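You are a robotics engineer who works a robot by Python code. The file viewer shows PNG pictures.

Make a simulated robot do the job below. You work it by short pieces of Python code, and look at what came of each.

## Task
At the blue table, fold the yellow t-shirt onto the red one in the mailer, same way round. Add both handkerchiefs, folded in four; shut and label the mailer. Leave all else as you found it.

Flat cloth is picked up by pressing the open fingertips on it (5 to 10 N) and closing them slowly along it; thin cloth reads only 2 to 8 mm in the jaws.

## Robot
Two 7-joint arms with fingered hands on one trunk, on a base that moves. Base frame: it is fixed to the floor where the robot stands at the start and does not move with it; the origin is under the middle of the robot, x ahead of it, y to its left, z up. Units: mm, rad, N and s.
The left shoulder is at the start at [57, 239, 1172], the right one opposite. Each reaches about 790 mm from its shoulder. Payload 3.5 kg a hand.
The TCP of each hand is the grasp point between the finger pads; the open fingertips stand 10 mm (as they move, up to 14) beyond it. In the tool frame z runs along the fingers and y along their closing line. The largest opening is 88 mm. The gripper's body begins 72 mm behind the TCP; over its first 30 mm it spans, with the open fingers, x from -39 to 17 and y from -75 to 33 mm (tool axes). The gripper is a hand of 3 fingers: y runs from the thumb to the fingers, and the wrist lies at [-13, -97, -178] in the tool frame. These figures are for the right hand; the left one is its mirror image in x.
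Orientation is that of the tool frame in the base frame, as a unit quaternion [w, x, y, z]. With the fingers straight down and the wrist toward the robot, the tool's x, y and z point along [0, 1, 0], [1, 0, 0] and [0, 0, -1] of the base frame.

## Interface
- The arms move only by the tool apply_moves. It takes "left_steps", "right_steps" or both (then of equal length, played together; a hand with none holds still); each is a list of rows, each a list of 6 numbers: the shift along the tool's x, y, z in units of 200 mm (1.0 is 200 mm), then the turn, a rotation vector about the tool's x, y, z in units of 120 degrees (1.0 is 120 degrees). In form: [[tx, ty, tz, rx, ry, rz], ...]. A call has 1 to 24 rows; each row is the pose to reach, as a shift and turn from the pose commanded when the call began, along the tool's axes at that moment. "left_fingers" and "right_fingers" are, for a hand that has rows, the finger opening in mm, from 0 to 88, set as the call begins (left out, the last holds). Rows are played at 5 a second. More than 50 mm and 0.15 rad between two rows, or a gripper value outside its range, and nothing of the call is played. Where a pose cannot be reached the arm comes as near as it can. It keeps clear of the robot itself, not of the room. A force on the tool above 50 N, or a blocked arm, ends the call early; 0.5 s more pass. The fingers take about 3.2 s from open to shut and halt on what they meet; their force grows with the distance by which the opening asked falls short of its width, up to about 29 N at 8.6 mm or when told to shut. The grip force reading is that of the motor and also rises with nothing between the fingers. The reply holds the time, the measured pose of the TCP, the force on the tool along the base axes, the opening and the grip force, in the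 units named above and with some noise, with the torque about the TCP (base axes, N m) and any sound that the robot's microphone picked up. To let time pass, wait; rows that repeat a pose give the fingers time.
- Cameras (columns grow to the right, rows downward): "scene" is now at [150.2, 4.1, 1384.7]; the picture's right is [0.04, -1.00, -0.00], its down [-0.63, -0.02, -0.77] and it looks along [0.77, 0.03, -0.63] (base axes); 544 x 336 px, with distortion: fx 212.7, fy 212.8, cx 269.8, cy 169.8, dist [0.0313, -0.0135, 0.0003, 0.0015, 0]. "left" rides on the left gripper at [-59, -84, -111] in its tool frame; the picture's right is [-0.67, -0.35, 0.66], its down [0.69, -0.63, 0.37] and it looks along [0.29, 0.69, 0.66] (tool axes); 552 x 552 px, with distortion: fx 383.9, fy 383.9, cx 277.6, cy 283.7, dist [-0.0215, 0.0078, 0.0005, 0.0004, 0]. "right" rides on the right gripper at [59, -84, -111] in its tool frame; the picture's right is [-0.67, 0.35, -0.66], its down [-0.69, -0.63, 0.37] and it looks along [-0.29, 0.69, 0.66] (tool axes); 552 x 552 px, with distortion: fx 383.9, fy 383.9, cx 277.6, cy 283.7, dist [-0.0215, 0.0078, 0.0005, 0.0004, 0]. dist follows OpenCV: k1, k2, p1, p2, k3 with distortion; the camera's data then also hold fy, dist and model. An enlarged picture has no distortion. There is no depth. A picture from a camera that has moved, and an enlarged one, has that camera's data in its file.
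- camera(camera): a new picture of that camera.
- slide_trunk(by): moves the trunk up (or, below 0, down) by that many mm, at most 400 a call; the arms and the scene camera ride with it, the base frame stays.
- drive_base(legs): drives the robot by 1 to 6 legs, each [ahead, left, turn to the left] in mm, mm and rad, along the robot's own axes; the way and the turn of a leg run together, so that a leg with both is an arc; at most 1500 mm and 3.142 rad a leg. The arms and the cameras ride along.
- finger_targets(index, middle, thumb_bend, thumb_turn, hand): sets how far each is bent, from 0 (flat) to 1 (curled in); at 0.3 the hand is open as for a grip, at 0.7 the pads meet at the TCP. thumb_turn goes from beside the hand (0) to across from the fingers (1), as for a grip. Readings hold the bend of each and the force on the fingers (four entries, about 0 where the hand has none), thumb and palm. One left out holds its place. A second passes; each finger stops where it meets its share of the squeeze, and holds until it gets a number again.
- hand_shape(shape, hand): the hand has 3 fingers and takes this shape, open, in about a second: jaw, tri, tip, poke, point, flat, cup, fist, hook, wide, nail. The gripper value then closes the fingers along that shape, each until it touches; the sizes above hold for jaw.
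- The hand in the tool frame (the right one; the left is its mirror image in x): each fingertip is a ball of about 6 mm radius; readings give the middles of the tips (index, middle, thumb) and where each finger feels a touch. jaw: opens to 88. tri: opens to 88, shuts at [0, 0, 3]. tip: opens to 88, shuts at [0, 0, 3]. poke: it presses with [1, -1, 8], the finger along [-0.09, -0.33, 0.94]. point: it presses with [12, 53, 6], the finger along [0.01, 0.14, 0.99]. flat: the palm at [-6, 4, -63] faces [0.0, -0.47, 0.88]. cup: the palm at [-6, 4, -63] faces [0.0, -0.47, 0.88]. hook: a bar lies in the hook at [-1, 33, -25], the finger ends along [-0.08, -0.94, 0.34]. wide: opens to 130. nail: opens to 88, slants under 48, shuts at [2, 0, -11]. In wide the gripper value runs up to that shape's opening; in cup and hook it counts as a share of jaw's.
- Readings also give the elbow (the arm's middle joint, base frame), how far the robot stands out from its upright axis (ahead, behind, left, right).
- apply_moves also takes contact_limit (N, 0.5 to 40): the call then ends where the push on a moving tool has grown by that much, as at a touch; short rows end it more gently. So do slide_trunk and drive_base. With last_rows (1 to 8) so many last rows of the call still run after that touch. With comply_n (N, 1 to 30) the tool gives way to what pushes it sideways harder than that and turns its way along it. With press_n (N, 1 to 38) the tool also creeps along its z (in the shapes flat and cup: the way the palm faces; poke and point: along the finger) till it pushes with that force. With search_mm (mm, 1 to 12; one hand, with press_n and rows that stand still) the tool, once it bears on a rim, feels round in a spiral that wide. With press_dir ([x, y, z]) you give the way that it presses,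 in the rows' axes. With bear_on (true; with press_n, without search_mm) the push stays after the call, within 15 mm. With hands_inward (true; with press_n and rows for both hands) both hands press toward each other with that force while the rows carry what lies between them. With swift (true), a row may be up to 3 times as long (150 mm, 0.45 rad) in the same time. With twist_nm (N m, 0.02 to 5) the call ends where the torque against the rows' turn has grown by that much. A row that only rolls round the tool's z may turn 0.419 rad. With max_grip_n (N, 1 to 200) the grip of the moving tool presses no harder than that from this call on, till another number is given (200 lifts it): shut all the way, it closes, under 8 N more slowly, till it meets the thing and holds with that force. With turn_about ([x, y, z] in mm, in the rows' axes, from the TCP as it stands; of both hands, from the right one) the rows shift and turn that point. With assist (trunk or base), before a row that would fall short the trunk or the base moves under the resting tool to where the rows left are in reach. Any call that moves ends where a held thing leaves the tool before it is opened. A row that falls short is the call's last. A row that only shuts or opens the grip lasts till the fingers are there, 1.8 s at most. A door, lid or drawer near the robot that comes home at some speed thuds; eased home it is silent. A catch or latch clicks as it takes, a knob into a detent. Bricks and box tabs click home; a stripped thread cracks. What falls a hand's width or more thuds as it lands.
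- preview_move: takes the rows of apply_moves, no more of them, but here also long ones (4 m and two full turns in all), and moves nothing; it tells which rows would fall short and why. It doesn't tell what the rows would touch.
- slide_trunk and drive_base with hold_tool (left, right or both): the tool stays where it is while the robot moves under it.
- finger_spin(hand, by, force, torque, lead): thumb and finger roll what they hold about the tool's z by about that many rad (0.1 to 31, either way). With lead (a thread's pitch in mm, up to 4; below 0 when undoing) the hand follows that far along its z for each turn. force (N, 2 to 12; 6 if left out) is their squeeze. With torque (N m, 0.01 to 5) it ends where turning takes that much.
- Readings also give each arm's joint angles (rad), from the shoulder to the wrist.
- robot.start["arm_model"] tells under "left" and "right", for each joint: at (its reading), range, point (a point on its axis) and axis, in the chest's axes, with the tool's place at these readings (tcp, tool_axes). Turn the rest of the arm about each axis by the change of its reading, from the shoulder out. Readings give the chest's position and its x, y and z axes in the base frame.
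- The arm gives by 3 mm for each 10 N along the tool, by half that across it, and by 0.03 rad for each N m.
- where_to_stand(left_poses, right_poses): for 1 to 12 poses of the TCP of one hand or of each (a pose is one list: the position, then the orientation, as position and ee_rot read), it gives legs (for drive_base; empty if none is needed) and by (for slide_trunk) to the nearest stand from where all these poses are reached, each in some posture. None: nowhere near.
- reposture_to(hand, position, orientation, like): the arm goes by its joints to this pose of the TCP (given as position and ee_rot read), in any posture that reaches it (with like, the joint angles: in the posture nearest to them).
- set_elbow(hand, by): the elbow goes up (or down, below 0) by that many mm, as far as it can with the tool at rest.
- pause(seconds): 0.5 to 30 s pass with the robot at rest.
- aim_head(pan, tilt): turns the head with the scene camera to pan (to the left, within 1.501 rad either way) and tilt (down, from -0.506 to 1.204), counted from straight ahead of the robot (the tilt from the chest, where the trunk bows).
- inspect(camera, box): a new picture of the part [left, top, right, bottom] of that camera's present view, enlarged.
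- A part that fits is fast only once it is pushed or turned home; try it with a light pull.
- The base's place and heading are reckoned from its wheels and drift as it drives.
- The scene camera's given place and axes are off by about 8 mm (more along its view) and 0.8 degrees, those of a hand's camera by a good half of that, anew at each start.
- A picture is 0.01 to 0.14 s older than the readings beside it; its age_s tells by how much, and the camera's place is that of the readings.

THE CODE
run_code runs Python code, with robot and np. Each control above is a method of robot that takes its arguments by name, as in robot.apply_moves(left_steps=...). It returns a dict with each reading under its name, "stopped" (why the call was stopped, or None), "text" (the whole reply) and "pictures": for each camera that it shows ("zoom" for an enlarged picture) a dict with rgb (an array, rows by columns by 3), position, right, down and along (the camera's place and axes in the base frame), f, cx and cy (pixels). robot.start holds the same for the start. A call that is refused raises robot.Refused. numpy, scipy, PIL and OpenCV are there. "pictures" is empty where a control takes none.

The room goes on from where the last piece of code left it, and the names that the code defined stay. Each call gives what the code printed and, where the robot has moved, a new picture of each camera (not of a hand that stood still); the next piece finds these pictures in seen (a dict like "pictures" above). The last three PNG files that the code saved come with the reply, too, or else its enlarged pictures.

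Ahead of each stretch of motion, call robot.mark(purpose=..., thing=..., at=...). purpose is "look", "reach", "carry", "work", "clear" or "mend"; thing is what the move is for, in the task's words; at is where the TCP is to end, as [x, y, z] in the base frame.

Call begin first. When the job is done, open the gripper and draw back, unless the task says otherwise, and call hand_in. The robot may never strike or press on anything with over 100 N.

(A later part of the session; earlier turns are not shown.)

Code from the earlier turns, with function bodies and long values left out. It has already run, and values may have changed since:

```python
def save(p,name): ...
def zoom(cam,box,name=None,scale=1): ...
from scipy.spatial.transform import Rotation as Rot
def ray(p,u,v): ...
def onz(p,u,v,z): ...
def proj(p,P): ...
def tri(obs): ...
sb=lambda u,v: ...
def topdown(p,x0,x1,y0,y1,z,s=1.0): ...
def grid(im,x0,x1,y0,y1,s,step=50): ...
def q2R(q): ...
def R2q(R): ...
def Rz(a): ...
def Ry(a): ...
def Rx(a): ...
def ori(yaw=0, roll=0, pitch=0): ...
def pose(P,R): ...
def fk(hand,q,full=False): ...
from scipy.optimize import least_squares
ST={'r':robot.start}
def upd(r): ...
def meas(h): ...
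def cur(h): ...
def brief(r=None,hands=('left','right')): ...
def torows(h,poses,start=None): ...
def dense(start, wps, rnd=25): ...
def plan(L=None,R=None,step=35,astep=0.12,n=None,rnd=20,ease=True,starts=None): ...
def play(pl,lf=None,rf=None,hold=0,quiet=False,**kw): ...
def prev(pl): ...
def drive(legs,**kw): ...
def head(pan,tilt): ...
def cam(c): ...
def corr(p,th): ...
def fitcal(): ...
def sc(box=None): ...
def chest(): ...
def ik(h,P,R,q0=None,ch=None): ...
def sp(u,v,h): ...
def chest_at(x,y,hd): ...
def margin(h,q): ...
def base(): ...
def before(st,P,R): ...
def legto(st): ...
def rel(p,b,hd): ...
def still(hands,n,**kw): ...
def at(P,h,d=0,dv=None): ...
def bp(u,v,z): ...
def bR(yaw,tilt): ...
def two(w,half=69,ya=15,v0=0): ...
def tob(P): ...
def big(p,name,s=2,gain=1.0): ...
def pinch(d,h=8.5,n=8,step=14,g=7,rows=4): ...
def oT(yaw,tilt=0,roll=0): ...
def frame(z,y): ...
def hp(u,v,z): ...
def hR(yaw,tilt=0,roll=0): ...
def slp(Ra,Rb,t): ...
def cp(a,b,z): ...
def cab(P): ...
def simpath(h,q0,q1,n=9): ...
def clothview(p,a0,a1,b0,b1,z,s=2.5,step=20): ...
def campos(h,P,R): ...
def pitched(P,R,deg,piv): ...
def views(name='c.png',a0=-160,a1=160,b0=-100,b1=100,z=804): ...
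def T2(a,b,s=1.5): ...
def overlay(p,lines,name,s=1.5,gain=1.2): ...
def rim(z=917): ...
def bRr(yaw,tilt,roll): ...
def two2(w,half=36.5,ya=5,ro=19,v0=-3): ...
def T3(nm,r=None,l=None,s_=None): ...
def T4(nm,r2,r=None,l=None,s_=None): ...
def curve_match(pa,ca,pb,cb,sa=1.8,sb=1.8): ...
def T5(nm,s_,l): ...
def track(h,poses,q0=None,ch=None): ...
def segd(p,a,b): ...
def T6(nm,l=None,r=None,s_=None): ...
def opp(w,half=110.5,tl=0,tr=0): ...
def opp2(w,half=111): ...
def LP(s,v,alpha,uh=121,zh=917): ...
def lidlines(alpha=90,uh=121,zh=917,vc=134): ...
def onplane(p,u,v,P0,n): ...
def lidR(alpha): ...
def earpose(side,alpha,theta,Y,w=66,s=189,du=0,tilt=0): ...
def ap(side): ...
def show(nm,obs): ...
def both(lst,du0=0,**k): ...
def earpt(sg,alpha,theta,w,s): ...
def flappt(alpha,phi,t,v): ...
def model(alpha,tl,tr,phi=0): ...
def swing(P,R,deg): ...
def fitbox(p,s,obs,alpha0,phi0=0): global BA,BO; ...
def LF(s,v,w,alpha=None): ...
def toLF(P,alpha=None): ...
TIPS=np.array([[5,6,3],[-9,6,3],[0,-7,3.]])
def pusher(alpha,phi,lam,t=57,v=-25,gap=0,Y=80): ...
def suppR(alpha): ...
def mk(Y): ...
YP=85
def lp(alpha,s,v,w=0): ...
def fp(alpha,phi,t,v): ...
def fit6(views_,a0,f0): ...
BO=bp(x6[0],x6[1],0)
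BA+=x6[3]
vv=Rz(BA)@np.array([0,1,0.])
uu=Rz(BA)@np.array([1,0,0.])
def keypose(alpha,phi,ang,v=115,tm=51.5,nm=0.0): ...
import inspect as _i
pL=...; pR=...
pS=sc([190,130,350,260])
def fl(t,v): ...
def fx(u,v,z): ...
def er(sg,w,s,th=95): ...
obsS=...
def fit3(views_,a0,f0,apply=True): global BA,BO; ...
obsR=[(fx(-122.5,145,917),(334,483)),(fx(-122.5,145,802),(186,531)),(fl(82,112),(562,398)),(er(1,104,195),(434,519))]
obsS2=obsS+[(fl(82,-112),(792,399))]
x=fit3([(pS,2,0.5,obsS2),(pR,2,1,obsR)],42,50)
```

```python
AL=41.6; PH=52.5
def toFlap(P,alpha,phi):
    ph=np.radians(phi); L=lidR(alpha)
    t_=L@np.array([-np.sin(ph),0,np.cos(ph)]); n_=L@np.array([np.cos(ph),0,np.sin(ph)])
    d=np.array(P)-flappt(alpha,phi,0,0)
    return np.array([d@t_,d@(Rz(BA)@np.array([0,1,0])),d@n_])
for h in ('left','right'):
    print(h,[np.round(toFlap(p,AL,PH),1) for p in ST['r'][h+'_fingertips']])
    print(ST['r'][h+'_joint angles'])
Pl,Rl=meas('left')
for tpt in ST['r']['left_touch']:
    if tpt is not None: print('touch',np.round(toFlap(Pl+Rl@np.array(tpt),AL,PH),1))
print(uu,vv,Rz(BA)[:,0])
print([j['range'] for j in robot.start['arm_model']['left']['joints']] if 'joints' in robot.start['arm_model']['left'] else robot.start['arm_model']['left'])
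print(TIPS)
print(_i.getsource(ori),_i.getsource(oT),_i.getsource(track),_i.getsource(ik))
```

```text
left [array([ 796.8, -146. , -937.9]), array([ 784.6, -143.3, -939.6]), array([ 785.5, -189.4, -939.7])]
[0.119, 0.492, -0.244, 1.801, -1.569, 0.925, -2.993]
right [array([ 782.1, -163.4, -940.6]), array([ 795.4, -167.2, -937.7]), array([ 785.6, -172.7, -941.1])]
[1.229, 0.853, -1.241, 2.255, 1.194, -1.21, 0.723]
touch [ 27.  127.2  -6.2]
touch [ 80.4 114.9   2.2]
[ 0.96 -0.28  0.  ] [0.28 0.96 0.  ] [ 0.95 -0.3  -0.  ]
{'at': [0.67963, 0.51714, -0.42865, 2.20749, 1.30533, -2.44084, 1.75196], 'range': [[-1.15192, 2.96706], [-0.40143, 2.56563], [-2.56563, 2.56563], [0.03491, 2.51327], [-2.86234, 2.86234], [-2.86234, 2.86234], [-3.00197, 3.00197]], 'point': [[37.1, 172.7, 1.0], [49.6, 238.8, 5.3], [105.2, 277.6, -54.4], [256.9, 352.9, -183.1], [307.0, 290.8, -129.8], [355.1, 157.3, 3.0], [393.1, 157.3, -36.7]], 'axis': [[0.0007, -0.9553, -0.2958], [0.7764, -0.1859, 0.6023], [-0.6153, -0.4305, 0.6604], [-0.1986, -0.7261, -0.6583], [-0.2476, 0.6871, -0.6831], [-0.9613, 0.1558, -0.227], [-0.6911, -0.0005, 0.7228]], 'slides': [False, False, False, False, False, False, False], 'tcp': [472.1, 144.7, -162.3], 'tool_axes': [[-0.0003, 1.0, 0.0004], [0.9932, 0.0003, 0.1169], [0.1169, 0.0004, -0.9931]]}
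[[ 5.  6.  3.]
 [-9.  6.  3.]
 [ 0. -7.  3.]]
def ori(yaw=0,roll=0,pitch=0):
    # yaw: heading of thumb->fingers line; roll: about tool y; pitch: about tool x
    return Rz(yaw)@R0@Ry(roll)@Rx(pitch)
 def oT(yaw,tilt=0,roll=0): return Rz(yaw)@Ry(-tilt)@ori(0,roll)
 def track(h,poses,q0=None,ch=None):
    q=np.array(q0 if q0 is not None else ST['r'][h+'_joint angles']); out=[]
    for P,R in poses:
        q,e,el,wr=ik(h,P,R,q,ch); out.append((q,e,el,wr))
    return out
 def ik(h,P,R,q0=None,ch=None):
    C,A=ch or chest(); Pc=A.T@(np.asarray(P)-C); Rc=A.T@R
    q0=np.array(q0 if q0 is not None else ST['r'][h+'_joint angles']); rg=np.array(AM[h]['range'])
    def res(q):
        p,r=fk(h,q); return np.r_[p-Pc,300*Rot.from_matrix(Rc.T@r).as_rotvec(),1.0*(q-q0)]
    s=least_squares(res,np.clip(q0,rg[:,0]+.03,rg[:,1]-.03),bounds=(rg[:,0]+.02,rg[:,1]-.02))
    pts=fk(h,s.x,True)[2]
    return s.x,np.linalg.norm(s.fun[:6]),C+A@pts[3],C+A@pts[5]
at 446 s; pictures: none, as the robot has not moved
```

```python
uu=Rz(BA)@np.array([1.,0,0]); vv=Rz(BA)@np.array([0,1.,0])
for h in ('left','right'):
    P,R=meas(h); print(h,[np.round(toFlap(P+R@np.array(p),AL,PH),1) for p in ST['r'][h+'_fingertips']])
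Pr,Rrr=cur('right')
for lam in (14,17,20):
    P,R=pusher(AL,PH,lam,t=62,v=0,gap=0,Y=YP); print(lam,np.round(P),np.round(np.degrees(Rot.from_matrix(Rrr.T@R).magnitude()),1),[np.round(toFlap(P+R@p,AL,PH),1) for p in TIPS])
Pl0,Rl0=cur('left')
fs=[PH,PH+3,PH+7,PH+11,PH+15]
RA=[pusher(AL,PH,18,t=63,v=0,gap=5,Y=YP)]+[pusher(AL+0.04*(f-PH),f,18+0.25*(f-PH),t=63,v=0,gap=-0.5,Y=YP) for f in fs]
LA=[(Pl0,Rl0)]+[(Pl0+flappt(AL,f,27,120)-flappt(AL,PH,27,120),Rl0) for f in fs]
pl={'left':LA,'right':RA}
pv=prev(pl)
for (P,R) in RA: print(np.round(P,1))
```

```text
left [array([ 35.6, 112.1,  -9. ]), array([ 40.3, 111.4, -20.6]), array([ 77.8, 110.6,   6.2])]
right [array([70.1,  0. , 19.3]), array([56.1, -0.3, 20.5]), array([64.8, -8.2, 20.9])]
14 [ 555.   -4. 1073.] 4.0 [array([68.4,  6.6,  7.7]), array([54.5,  5.4,  8.5]), array([64.6, -6.8,  8. ])]
17 [ 555.   -4. 1073.] 1.7 [array([68.4,  6.6,  7.8]), array([54.5,  5.4,  9.2]), array([64.6, -6.8,  8.2])]
20 [ 555.   -3. 1073.] 2.8 [array([68.4,  6.6,  7.7]), array([54.6,  5.4, 10. ]), array([64.6, -6.8,  8.4])]
preview: every row is in reach
left fingertips at the last pose, as now bent (base frame): [[622.0, 93.0, 1052.0], [620.0, 93.0, 1040.0], [579.0, 105.0, 1059.0]]
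right fingertips at the last pose, as now bent (base frame): [[556.0, -3.0, 1052.0], [569.0, -7.0, 1058.0], [559.0, -12.0, 1056.0]]
[ 553.2   -2.9 1078. ]
[ 554.2   -3.3 1072.6]
[ 554.8   -3.5 1069.5]
[ 555.9   -3.8 1065.4]
[ 557.3   -4.2 1061.6]
[ 558.7   -4.7 1058.3]
at 446 s; pictures: scene
```

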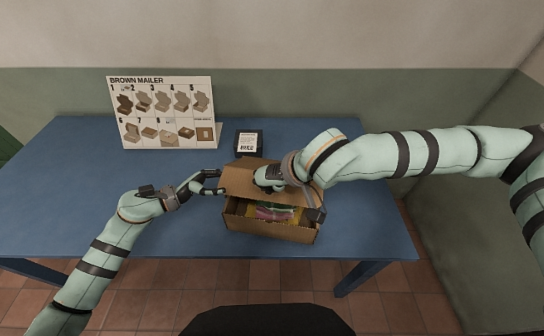

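```python
RA=[pusher(AL,PH,18,t=61,v=0,gap=5,Y=YP)]+[pusher(AL+0.04*(f-PH),f,18+0.25*(f-PH),t=61,v=0,gap=-0.5,Y=YP) for f in fs]
pl={'left':LA,'right':RA}
robot.mark(purpose='work',thing='mailer front flap',at=[float(x) for x in RA[-1][0]])
r=play(pl,contact_limit=10)
pS=sc([190,130,350,260]); overlay(pS,model(AL,95,95,PH+14),'a.png',s=1.5,gain=1.1)
pL=cam('left'); overlay(pL,model(AL,95,95,PH+14),'b.png',s=1.5,gain=1.2)
pR=cam('right'); overlay(pR,model(AL,95,95,PH+14),'c.png',s=1.5,gain=1.2)
```

```text
t 447.6 stopped: None base [179.2, 47.5, -0.093]
  left [601.5, 102.0, 1053.5] F [-0.5, -0.5, 1.7] gap 31.0 grip 0.7 elbow [294.0, 420.0, 1035.0] ff [6.0, 0.1, 0.0, 0.0, 0.7, 0.1]
  right [561.3, -4.5, 1060.3] F [-2.4, -1.1, 8.0] gap 0.0 grip 6.4 elbow [436.0, -364.0, 1241.0] ff [0.1, 0.1, 0.0, 0.1, 0.0, 0.0]
  > left joints allow a turn about the tool's z of: [0.0, -3.491]
  > right joints allow a turn about the tool's z of: [1.92, -4.712]
   left_touch [[-6.6, 22.1, 3.4], None, [4.6, -19.2, 2.0]]
at 448 s; pictures: scene, right, left, a.png, b.png, c.png
```

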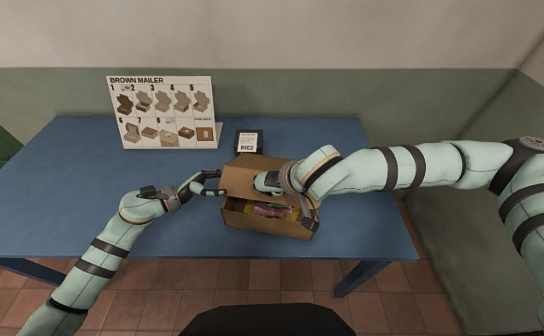

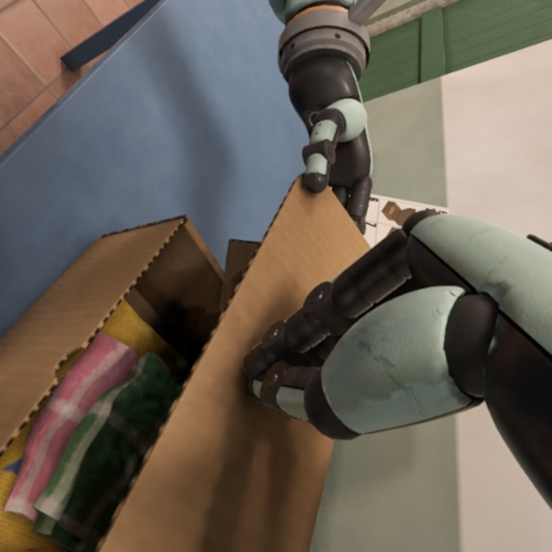

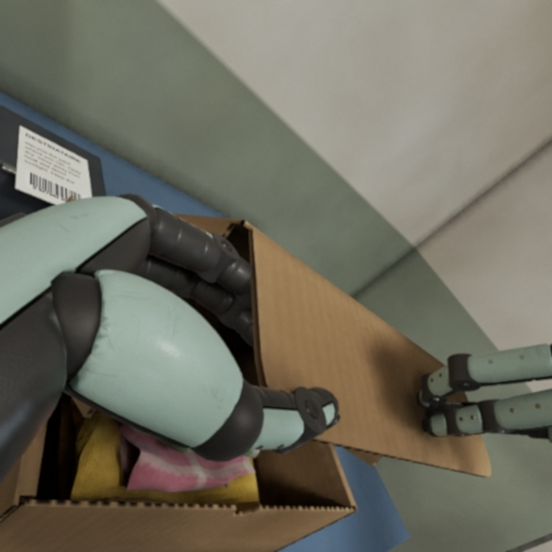

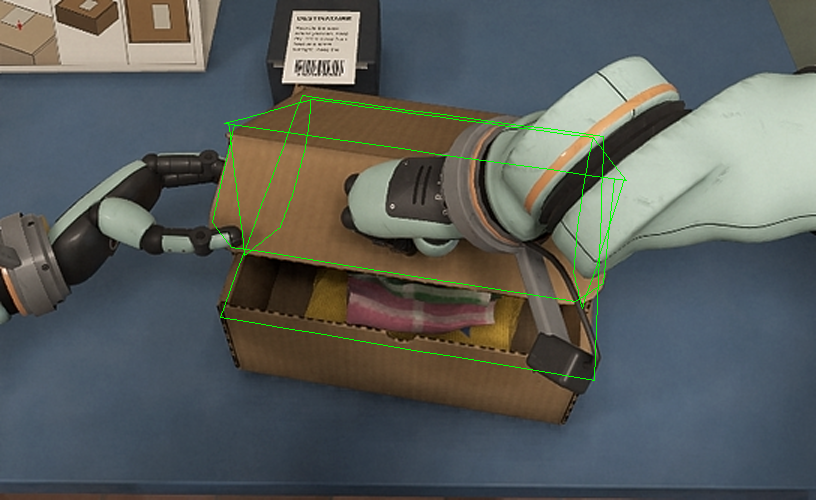

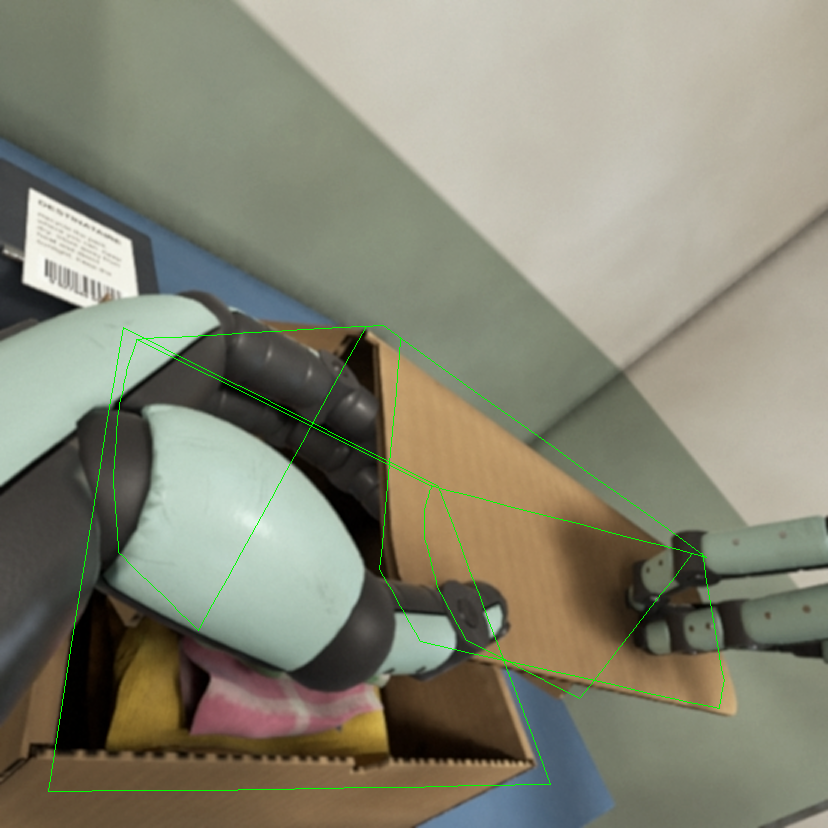

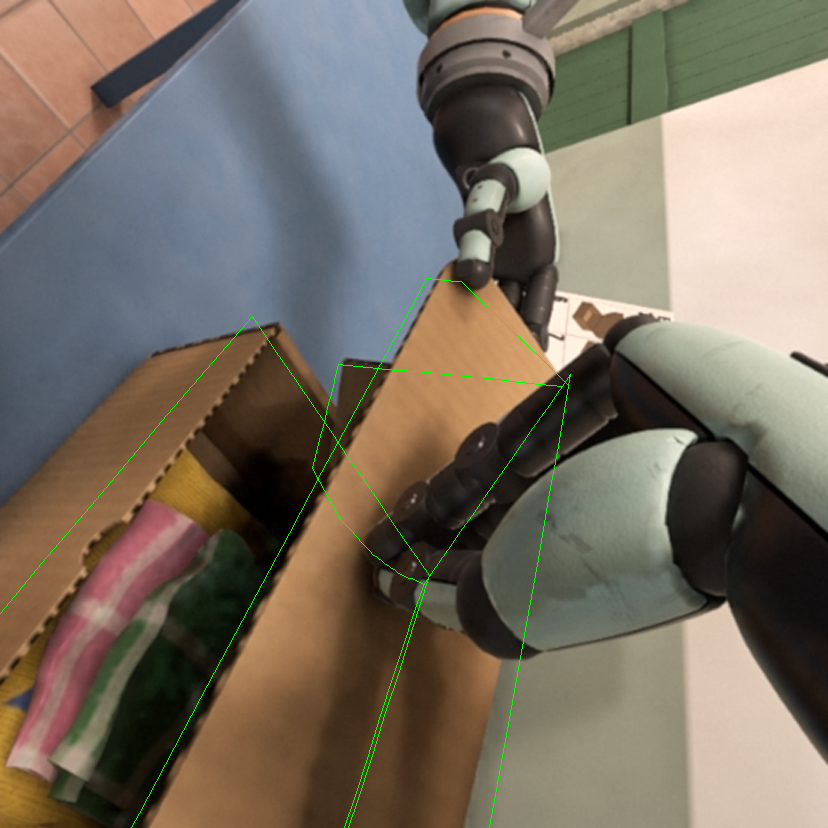

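```python
big(pS,'a.png',s=2,gain=1.3)
big(pR,'b.png',s=2,gain=1.2)
big(pL,'c.png',s=2,gain=1.3)
```

```text
at 448 s; pictures: a.png, b.png, c.png
```

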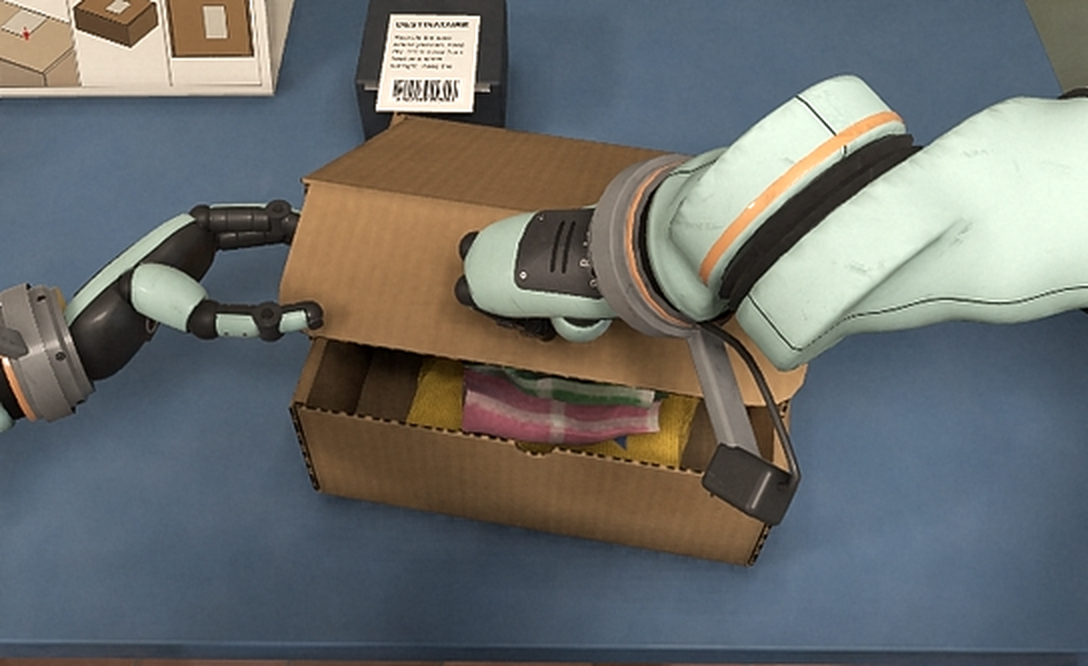

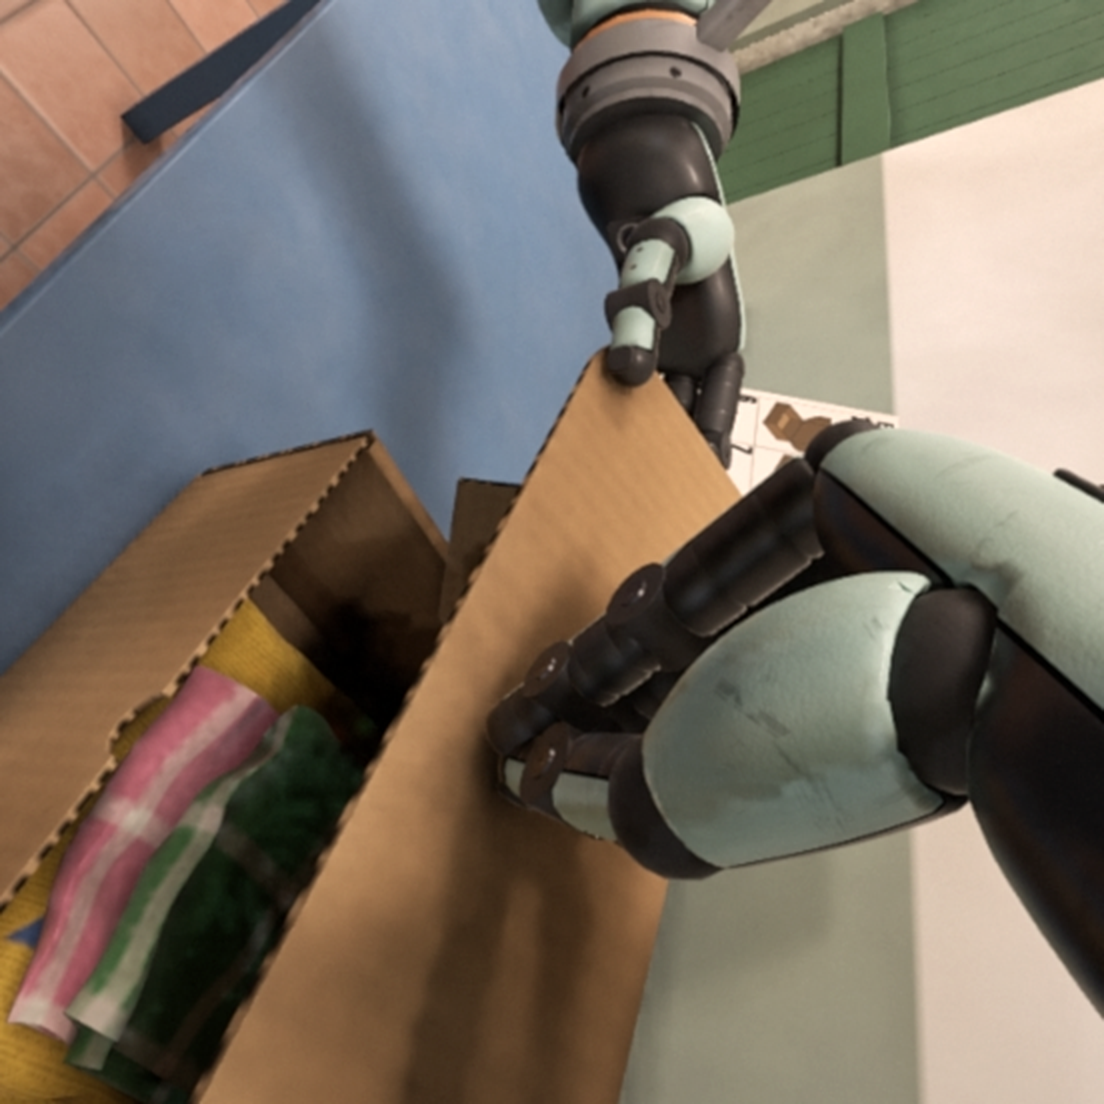

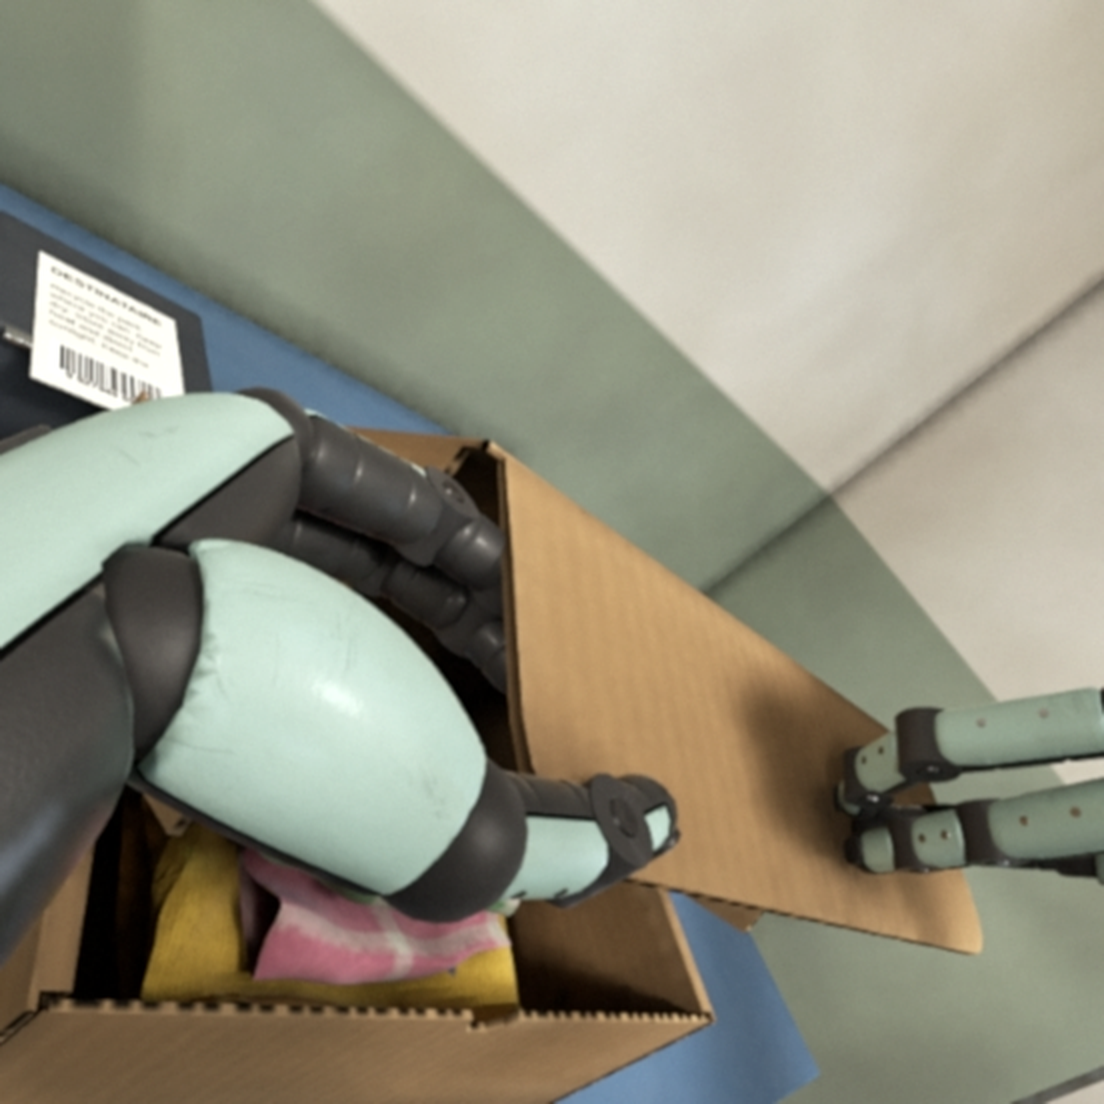

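```python
obsS=[(fx(-122.5,145,917),(291,404)),(fx(-122.5,145,802),(317,490)),(fx(-122.5,-145,802),(752,567)),(fx(122.5,145,917),(397,115)),(fl(82,-112),(783,403))]
obsR=[(fx(-122.5,145,917),(371,432)),(fx(-122.5,145,802),(201,474)),(fl(82,112),(592,360)),(er(1,104,195),(459,479))]
obsL=[(fx(-122.5,145,917),(38,1003)),(fx(-122.5,-145,917),(713,1022)),(fl(0,128),(497,449))]
x=fit6([(pS,2,obsS),(pR,2,obsR),(pL,2,obsL)],40,58)
x=fit3([(pS,2,0.5,obsS),(pR,2,1,obsR),(pL,2,0.3,obsL)],40,58)
overlay(pS,model(x[3],95,95,x[4]),'a.png',s=1.5,gain=1.1)
overlay(pL,model(x[3],95,95,x[4]),'b.png',s=1.5,gain=1.2)
overlay(pR,model(x[3],95,95,x[4]),'c.png',s=1.5,gain=1.2)
for h in ('left','right'):
    P,R=meas(h); print(h,[np.round(toFlap(P+R@np.array(p),x[3],x[4]),1) for p in ST['r'][h+'_fingertips']])
```

```text
[10.7 10.9  0.   0.4  1.4  0.  39.1 55.1] [ -2.4  -0.2  -2.2  -0.1  -3.2   0.3  -1.4  -0.7 -11.9  -2.2  -3.4  -0.9  -3.8  -0.7  -0.1  -2.   -2.    7.6   3.3  -0.7  -1.4  -0.3   3.1  -0.2]
bottom corners z [np.float64(805.5), np.float64(798.6), np.float64(805.4), np.float64(798.5)]
shift [10.   9.1  0. ] BO [685.2 -35.8   0. ] BA -18.22 alpha,phi [39.8 57.7] res [-1.9 -0.  -0.7  0.1 -1.5  0.7 -0.2  0.2 -9.  -2.2 -4.1 -0.6 -5.1  1.  -0.4 -0.9 -0.1  6.6 -1.9 -0.3  0.3  0.5 -2.5 -2.5 -0.  -0. ]
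left [array([ 37.7, 102.6,  -2.8]), array([ 43.6, 103.2, -12.6]), array([ 79. , 100.7,  12.5])]
right [array([ 67.5, -10.2,   9.4]), array([54.5, -8.7,  9.3]), array([ 60.4, -14.3,  10.6])]
at 448 s; pictures: a.png, b.png, c.png
```

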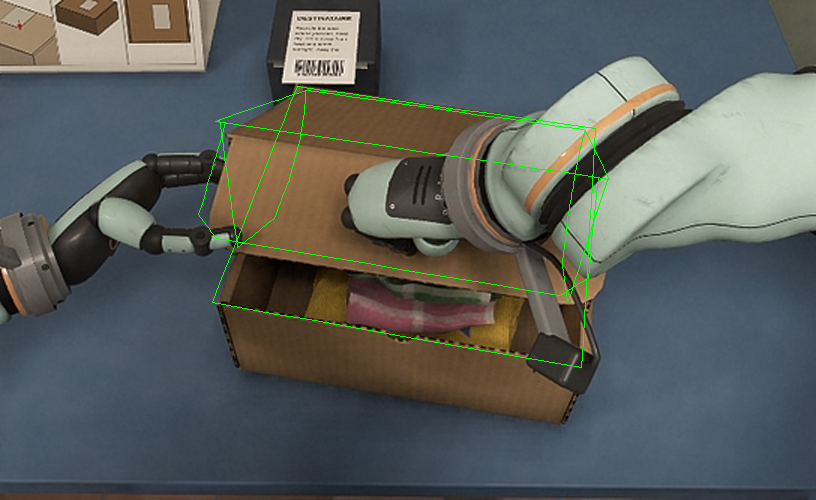

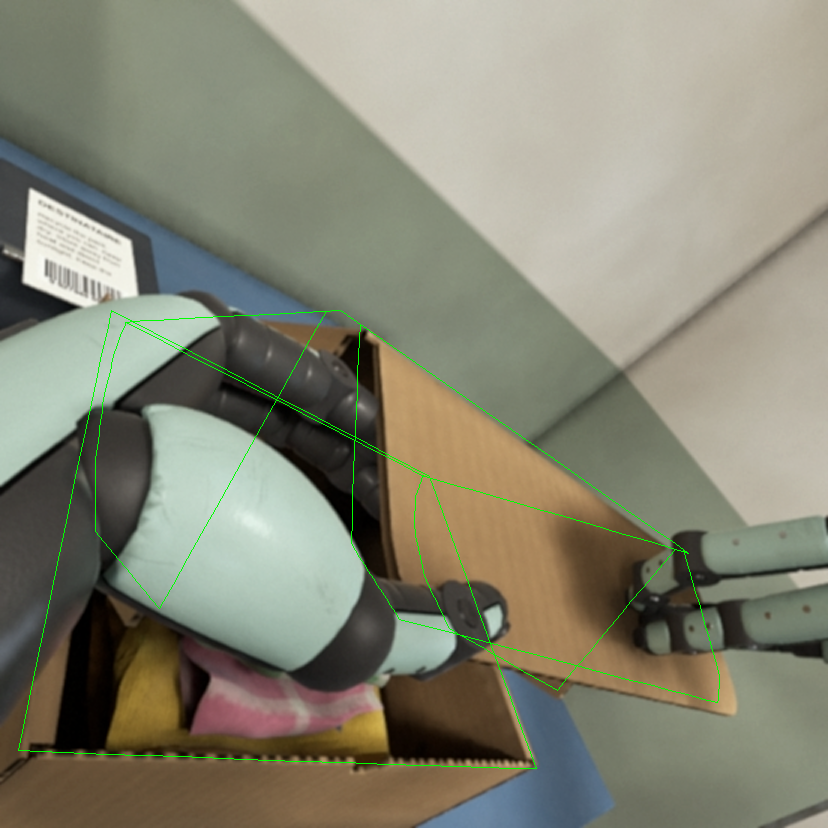

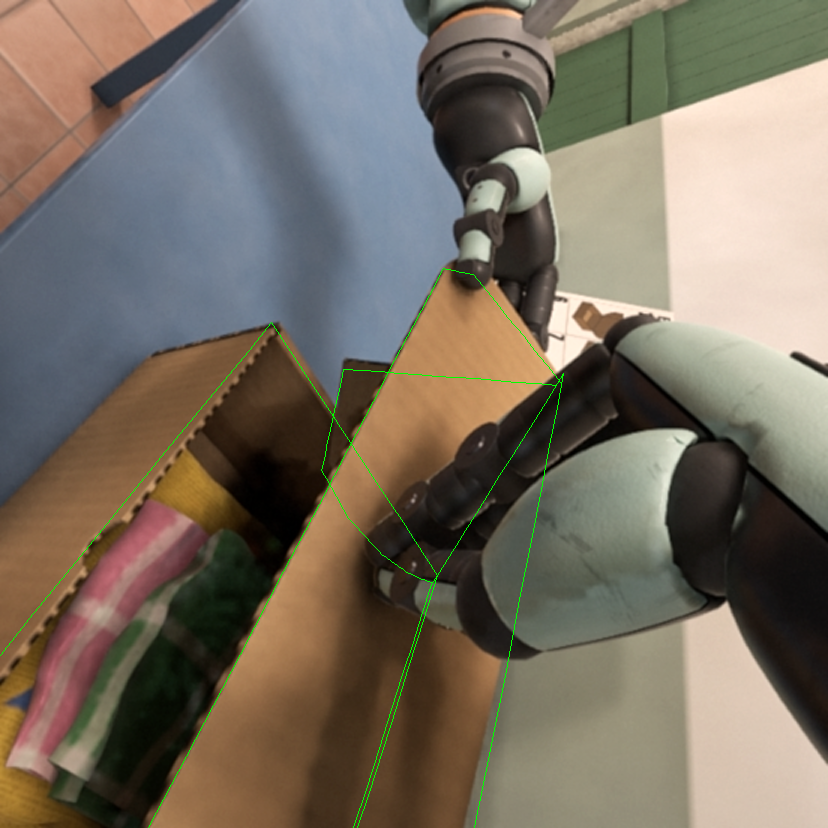

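```python
uu=Rz(BA)@np.array([1.,0,0]); vv=Rz(BA)@np.array([0,1.,0])
Pl0,Rl0=cur('left'); Pm,Rm=meas('left')
thumb=Pm+Rm@np.array(ST['r']['left_fingertips'][2])
def rollback(deg,dv,dz=0):
    Q=Rot.from_rotvec(np.radians(deg)*vv).as_matrix()
    return (thumb+Q@(Pl0-thumb)+vv*dv+np.array([0,0,dz]),Q@Rl0)
for d in (0,12):
    P,R=rollback(d,0); print(d,[np.round(toFlap(P+R@np.array(p),39.5,56),1) for p in ST['r']['left_fingertips']])
LB=[rollback(5,1),rollback(10,3),rollback(14,8),rollback(17,17),rollback(20,29),rollback(23,40),rollback(25,46)]
pl={'left':LB}; pv=prev(pl)
```

```text
0 [array([ 38.4, 101.7,  -3.9]), array([ 43.9, 102.3, -14. ]), array([ 80.3, 100.1,   9.7])]
12 [array([ 42.4, 101.7, -11.8]), array([ 49.8, 102.3, -20.6]), array([ 80.6, 100.1,  10.1])]
preview: every row is in reach
left fingertips at the last pose, as now bent (base frame): [[632.0, 138.0, 1037.0], [624.0, 140.0, 1027.0], [593.0, 148.0, 1058.0]]
at 448 s; pictures: scene
```

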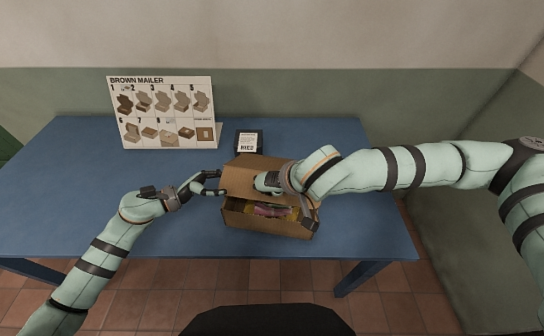

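```python
robot.mark(purpose='clear',thing='mailer front flap',at=[float(x) for x in LB[-1][0]])
r=play(pl,contact_limit=10); brief(r)
pS=sc([190,130,350,260]); big(pS,'a.png',s=2,gain=1.3)
pL=cam('left'); big(pL,'c.png',s=2,gain=1.3)
pR=cam('right'); big(pR,'b.png',s=2,gain=1.2)
```

```text
t 450.8 stopped: None base [179.2, 47.5, -0.093]
  left [611.2, 146.6, 1046.4] F [-2.3, -1.5, 1.5] gap 30.8 grip 0.1 elbow [317.0, 474.0, 1080.0] ff [0.1, 0.0, 0.0, 0.0, 0.0, 0.1]
  > left joints allow a turn about the tool's z of: [0.349, -2.618]
t 450.8 stopped: None base [179.2, 47.5, -0.093]
  left [611.2, 146.6, 1046.4] F [-2.3, -1.5, 1.5] gap 30.8 grip 0.1 elbow [317.0, 474.0, 1080.0] ff [0.1, 0.0, 0.0, 0.0, 0.0, 0.1]
  right [562.0, -4.3, 1058.8] F [-0.3, -0.4, 4.7] gap 0.0 grip 3.2 elbow [435.0, -364.0, 1240.0] ff [0.0, 0.0, 0.0, 0.0, 0.1, 0.0]
  > left joints allow a turn about the tool's z of: [0.349, -2.618]
at 451 s; pictures: scene, left, a.png, c.png, b.png
```

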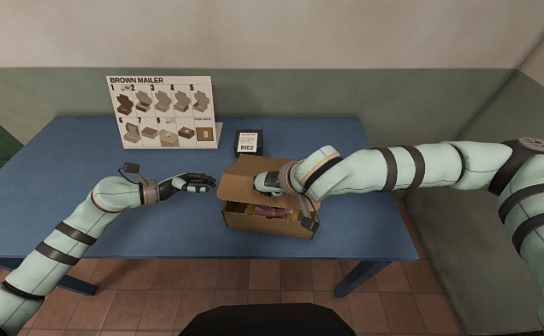

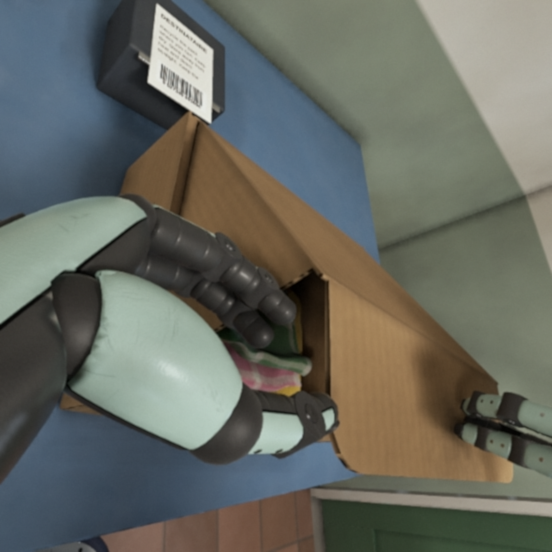

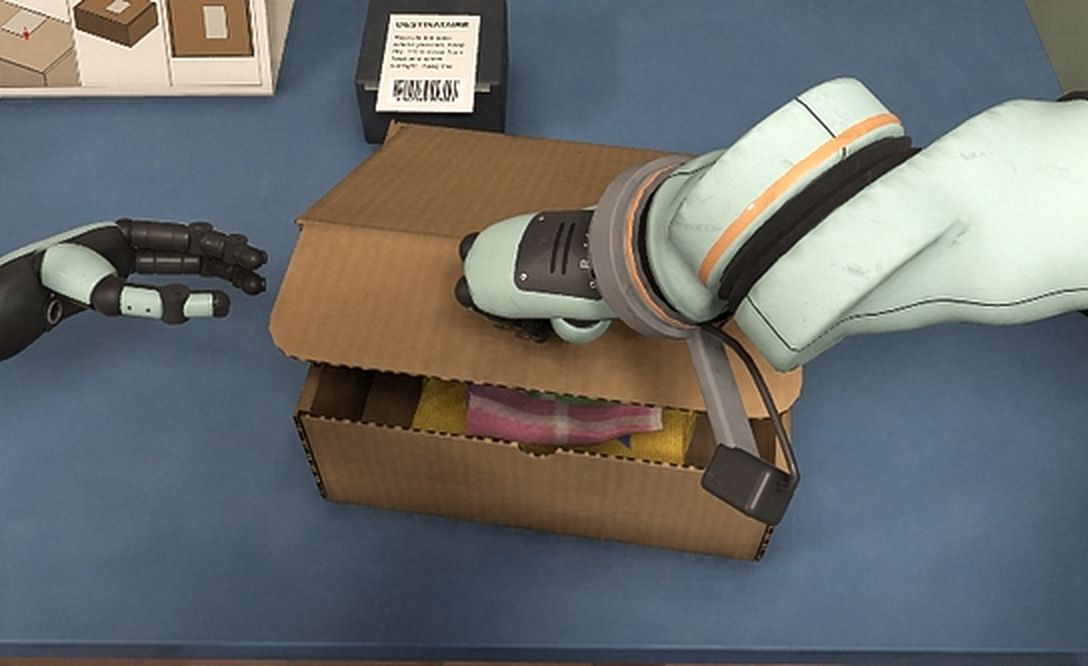

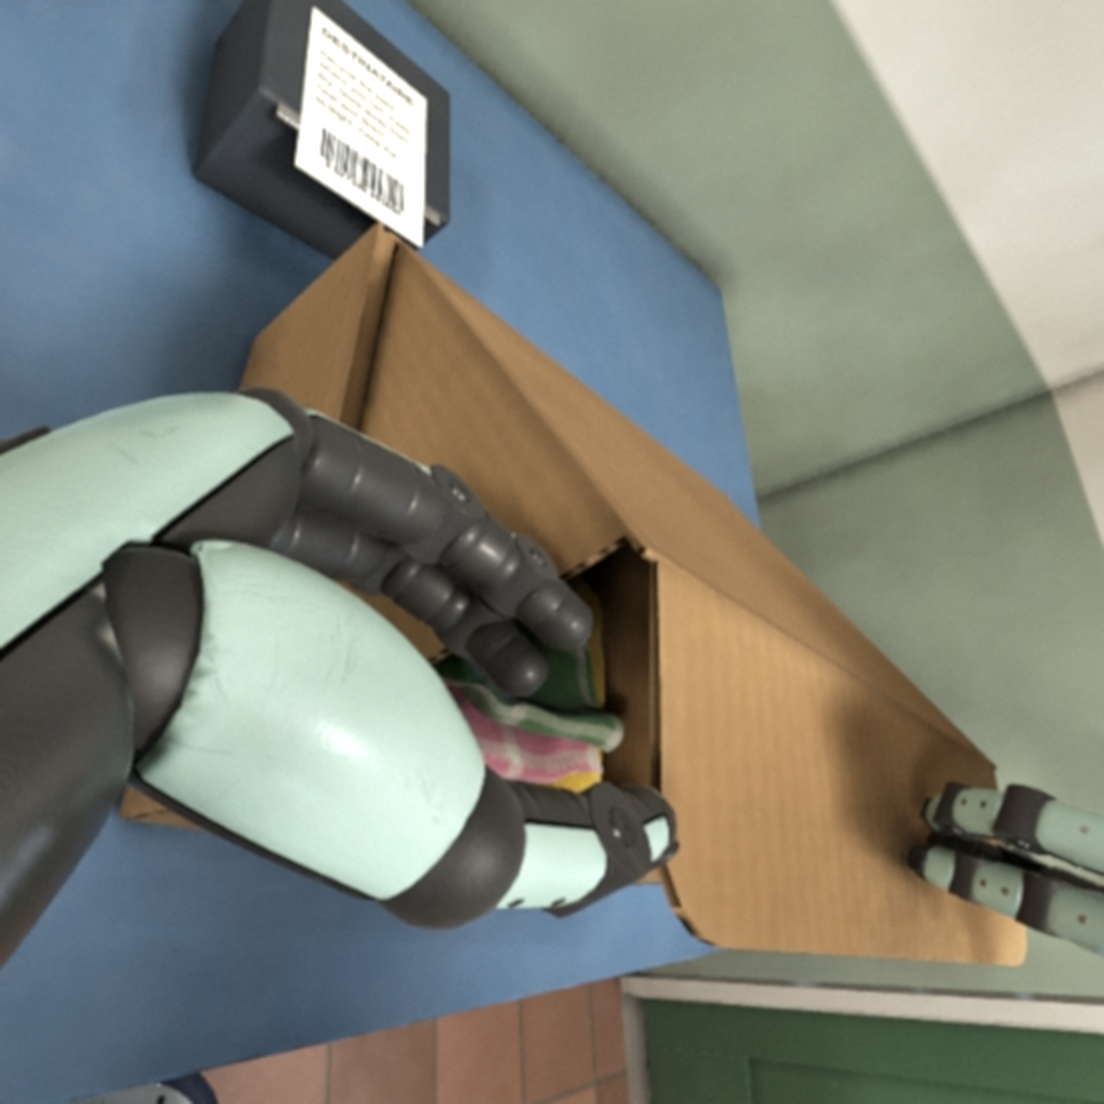

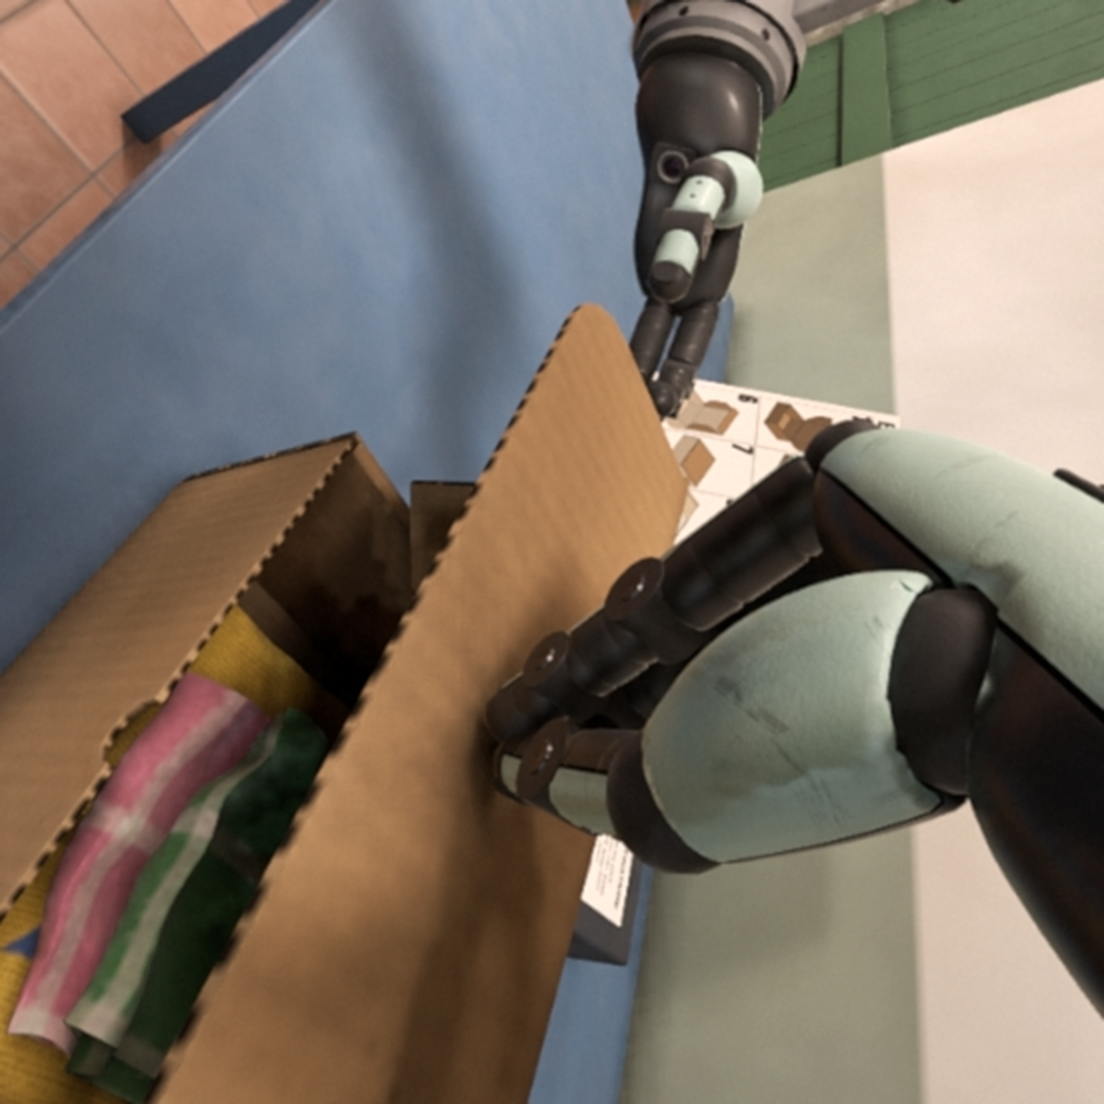

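```python
obsS=[(fx(-122.5,145,917),(294,413)),(fx(-122.5,145,802),(324,500)),(fx(-122.5,-145,802),(759,561)),(fx(122.5,145,917),(392,122)),(fl(0,128),(302,224))]
obsR=[(fx(-122.5,145,917),(355,433)),(fx(-122.5,145,802),(183,481)),(fl(82,112),(576,310)),(er(1,104,195),(412,481))]
obsL=[(fx(122.5,145,917),(378,226)),(fl(0,128),(657,560)),(fl(82,112),(718,947)),(fx(-122.5,145,802),(122,818)),(fl(82,-112),(1015,965))]
x=fit6([(pS,2,obsS),(pR,2,obsR),(pL,2,obsL)],35,40)
x=fit3([(pS,2,0.5,obsS),(pR,2,1,obsR),(pL,2,0.4,obsL)],35,40)
overlay(pS,model(x[3],95,95,x[4]),'a.png',s=1.5,gain=1.1)
overlay(pL,model(x[3],95,95,x[4]),'b.png',s=1.5,gain=1.2)
overlay(pR,model(x[3],95,95,x[4]),'c.png',s=1.5,gain=1.2)
for h in ('left','right'):
    P,R=meas(h); print(h,[np.round(toFlap(P+R@np.array(p),x[3],x[4]),1) for p in ST['r'][h+'_fingertips']])
```

```text
[ 3.7  0.8 -0.4  2.7  0.2 -0.6 34.2 33.6] [-1.6 -0.2 -1.8 -1.9 -2.4 -2.  -2.5 -2.3  0.5 -4.  -1.9 -1.6 -1.4 -1.7  0.7 -7.5 -3.7  6.4  2.8  4.2  1.2  0.9 -1.  -2.8  1.3  0.2 -1.9 -2.8]
bottom corners z [np.float64(800.8), np.float64(799.8), np.float64(803.4), np.float64(802.4)]
shift [2.5 0.1 0. ] BO [687.6 -36.5   0. ] BA -15.61 alpha,phi [34.4 36.4] res [-0.8 -0.4 -0.9 -0.7 -0.9 -0.8 -1.1 -0.8  0.3 -3.2 -0.9 -1.7 -1.7 -2.5  0.1 -4.  -1.8  6.5  0.9  2.1  1.3 -1.5 -1.8 -3.2  0.9  0.6 -1.3 -2.1 -0.  -0.1]
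left [array([ 25.2, 151.8, -10.2]), array([ 31.4, 153.5, -21.6]), array([ 66. , 152.3,   8.8])]
right [array([55.8, -0.8,  5.5]), array([41.8, -3.5, 10.7]), array([50.6, -8.8,  8.1])]
at 451 s; pictures: a.png, b.png, c.png
```

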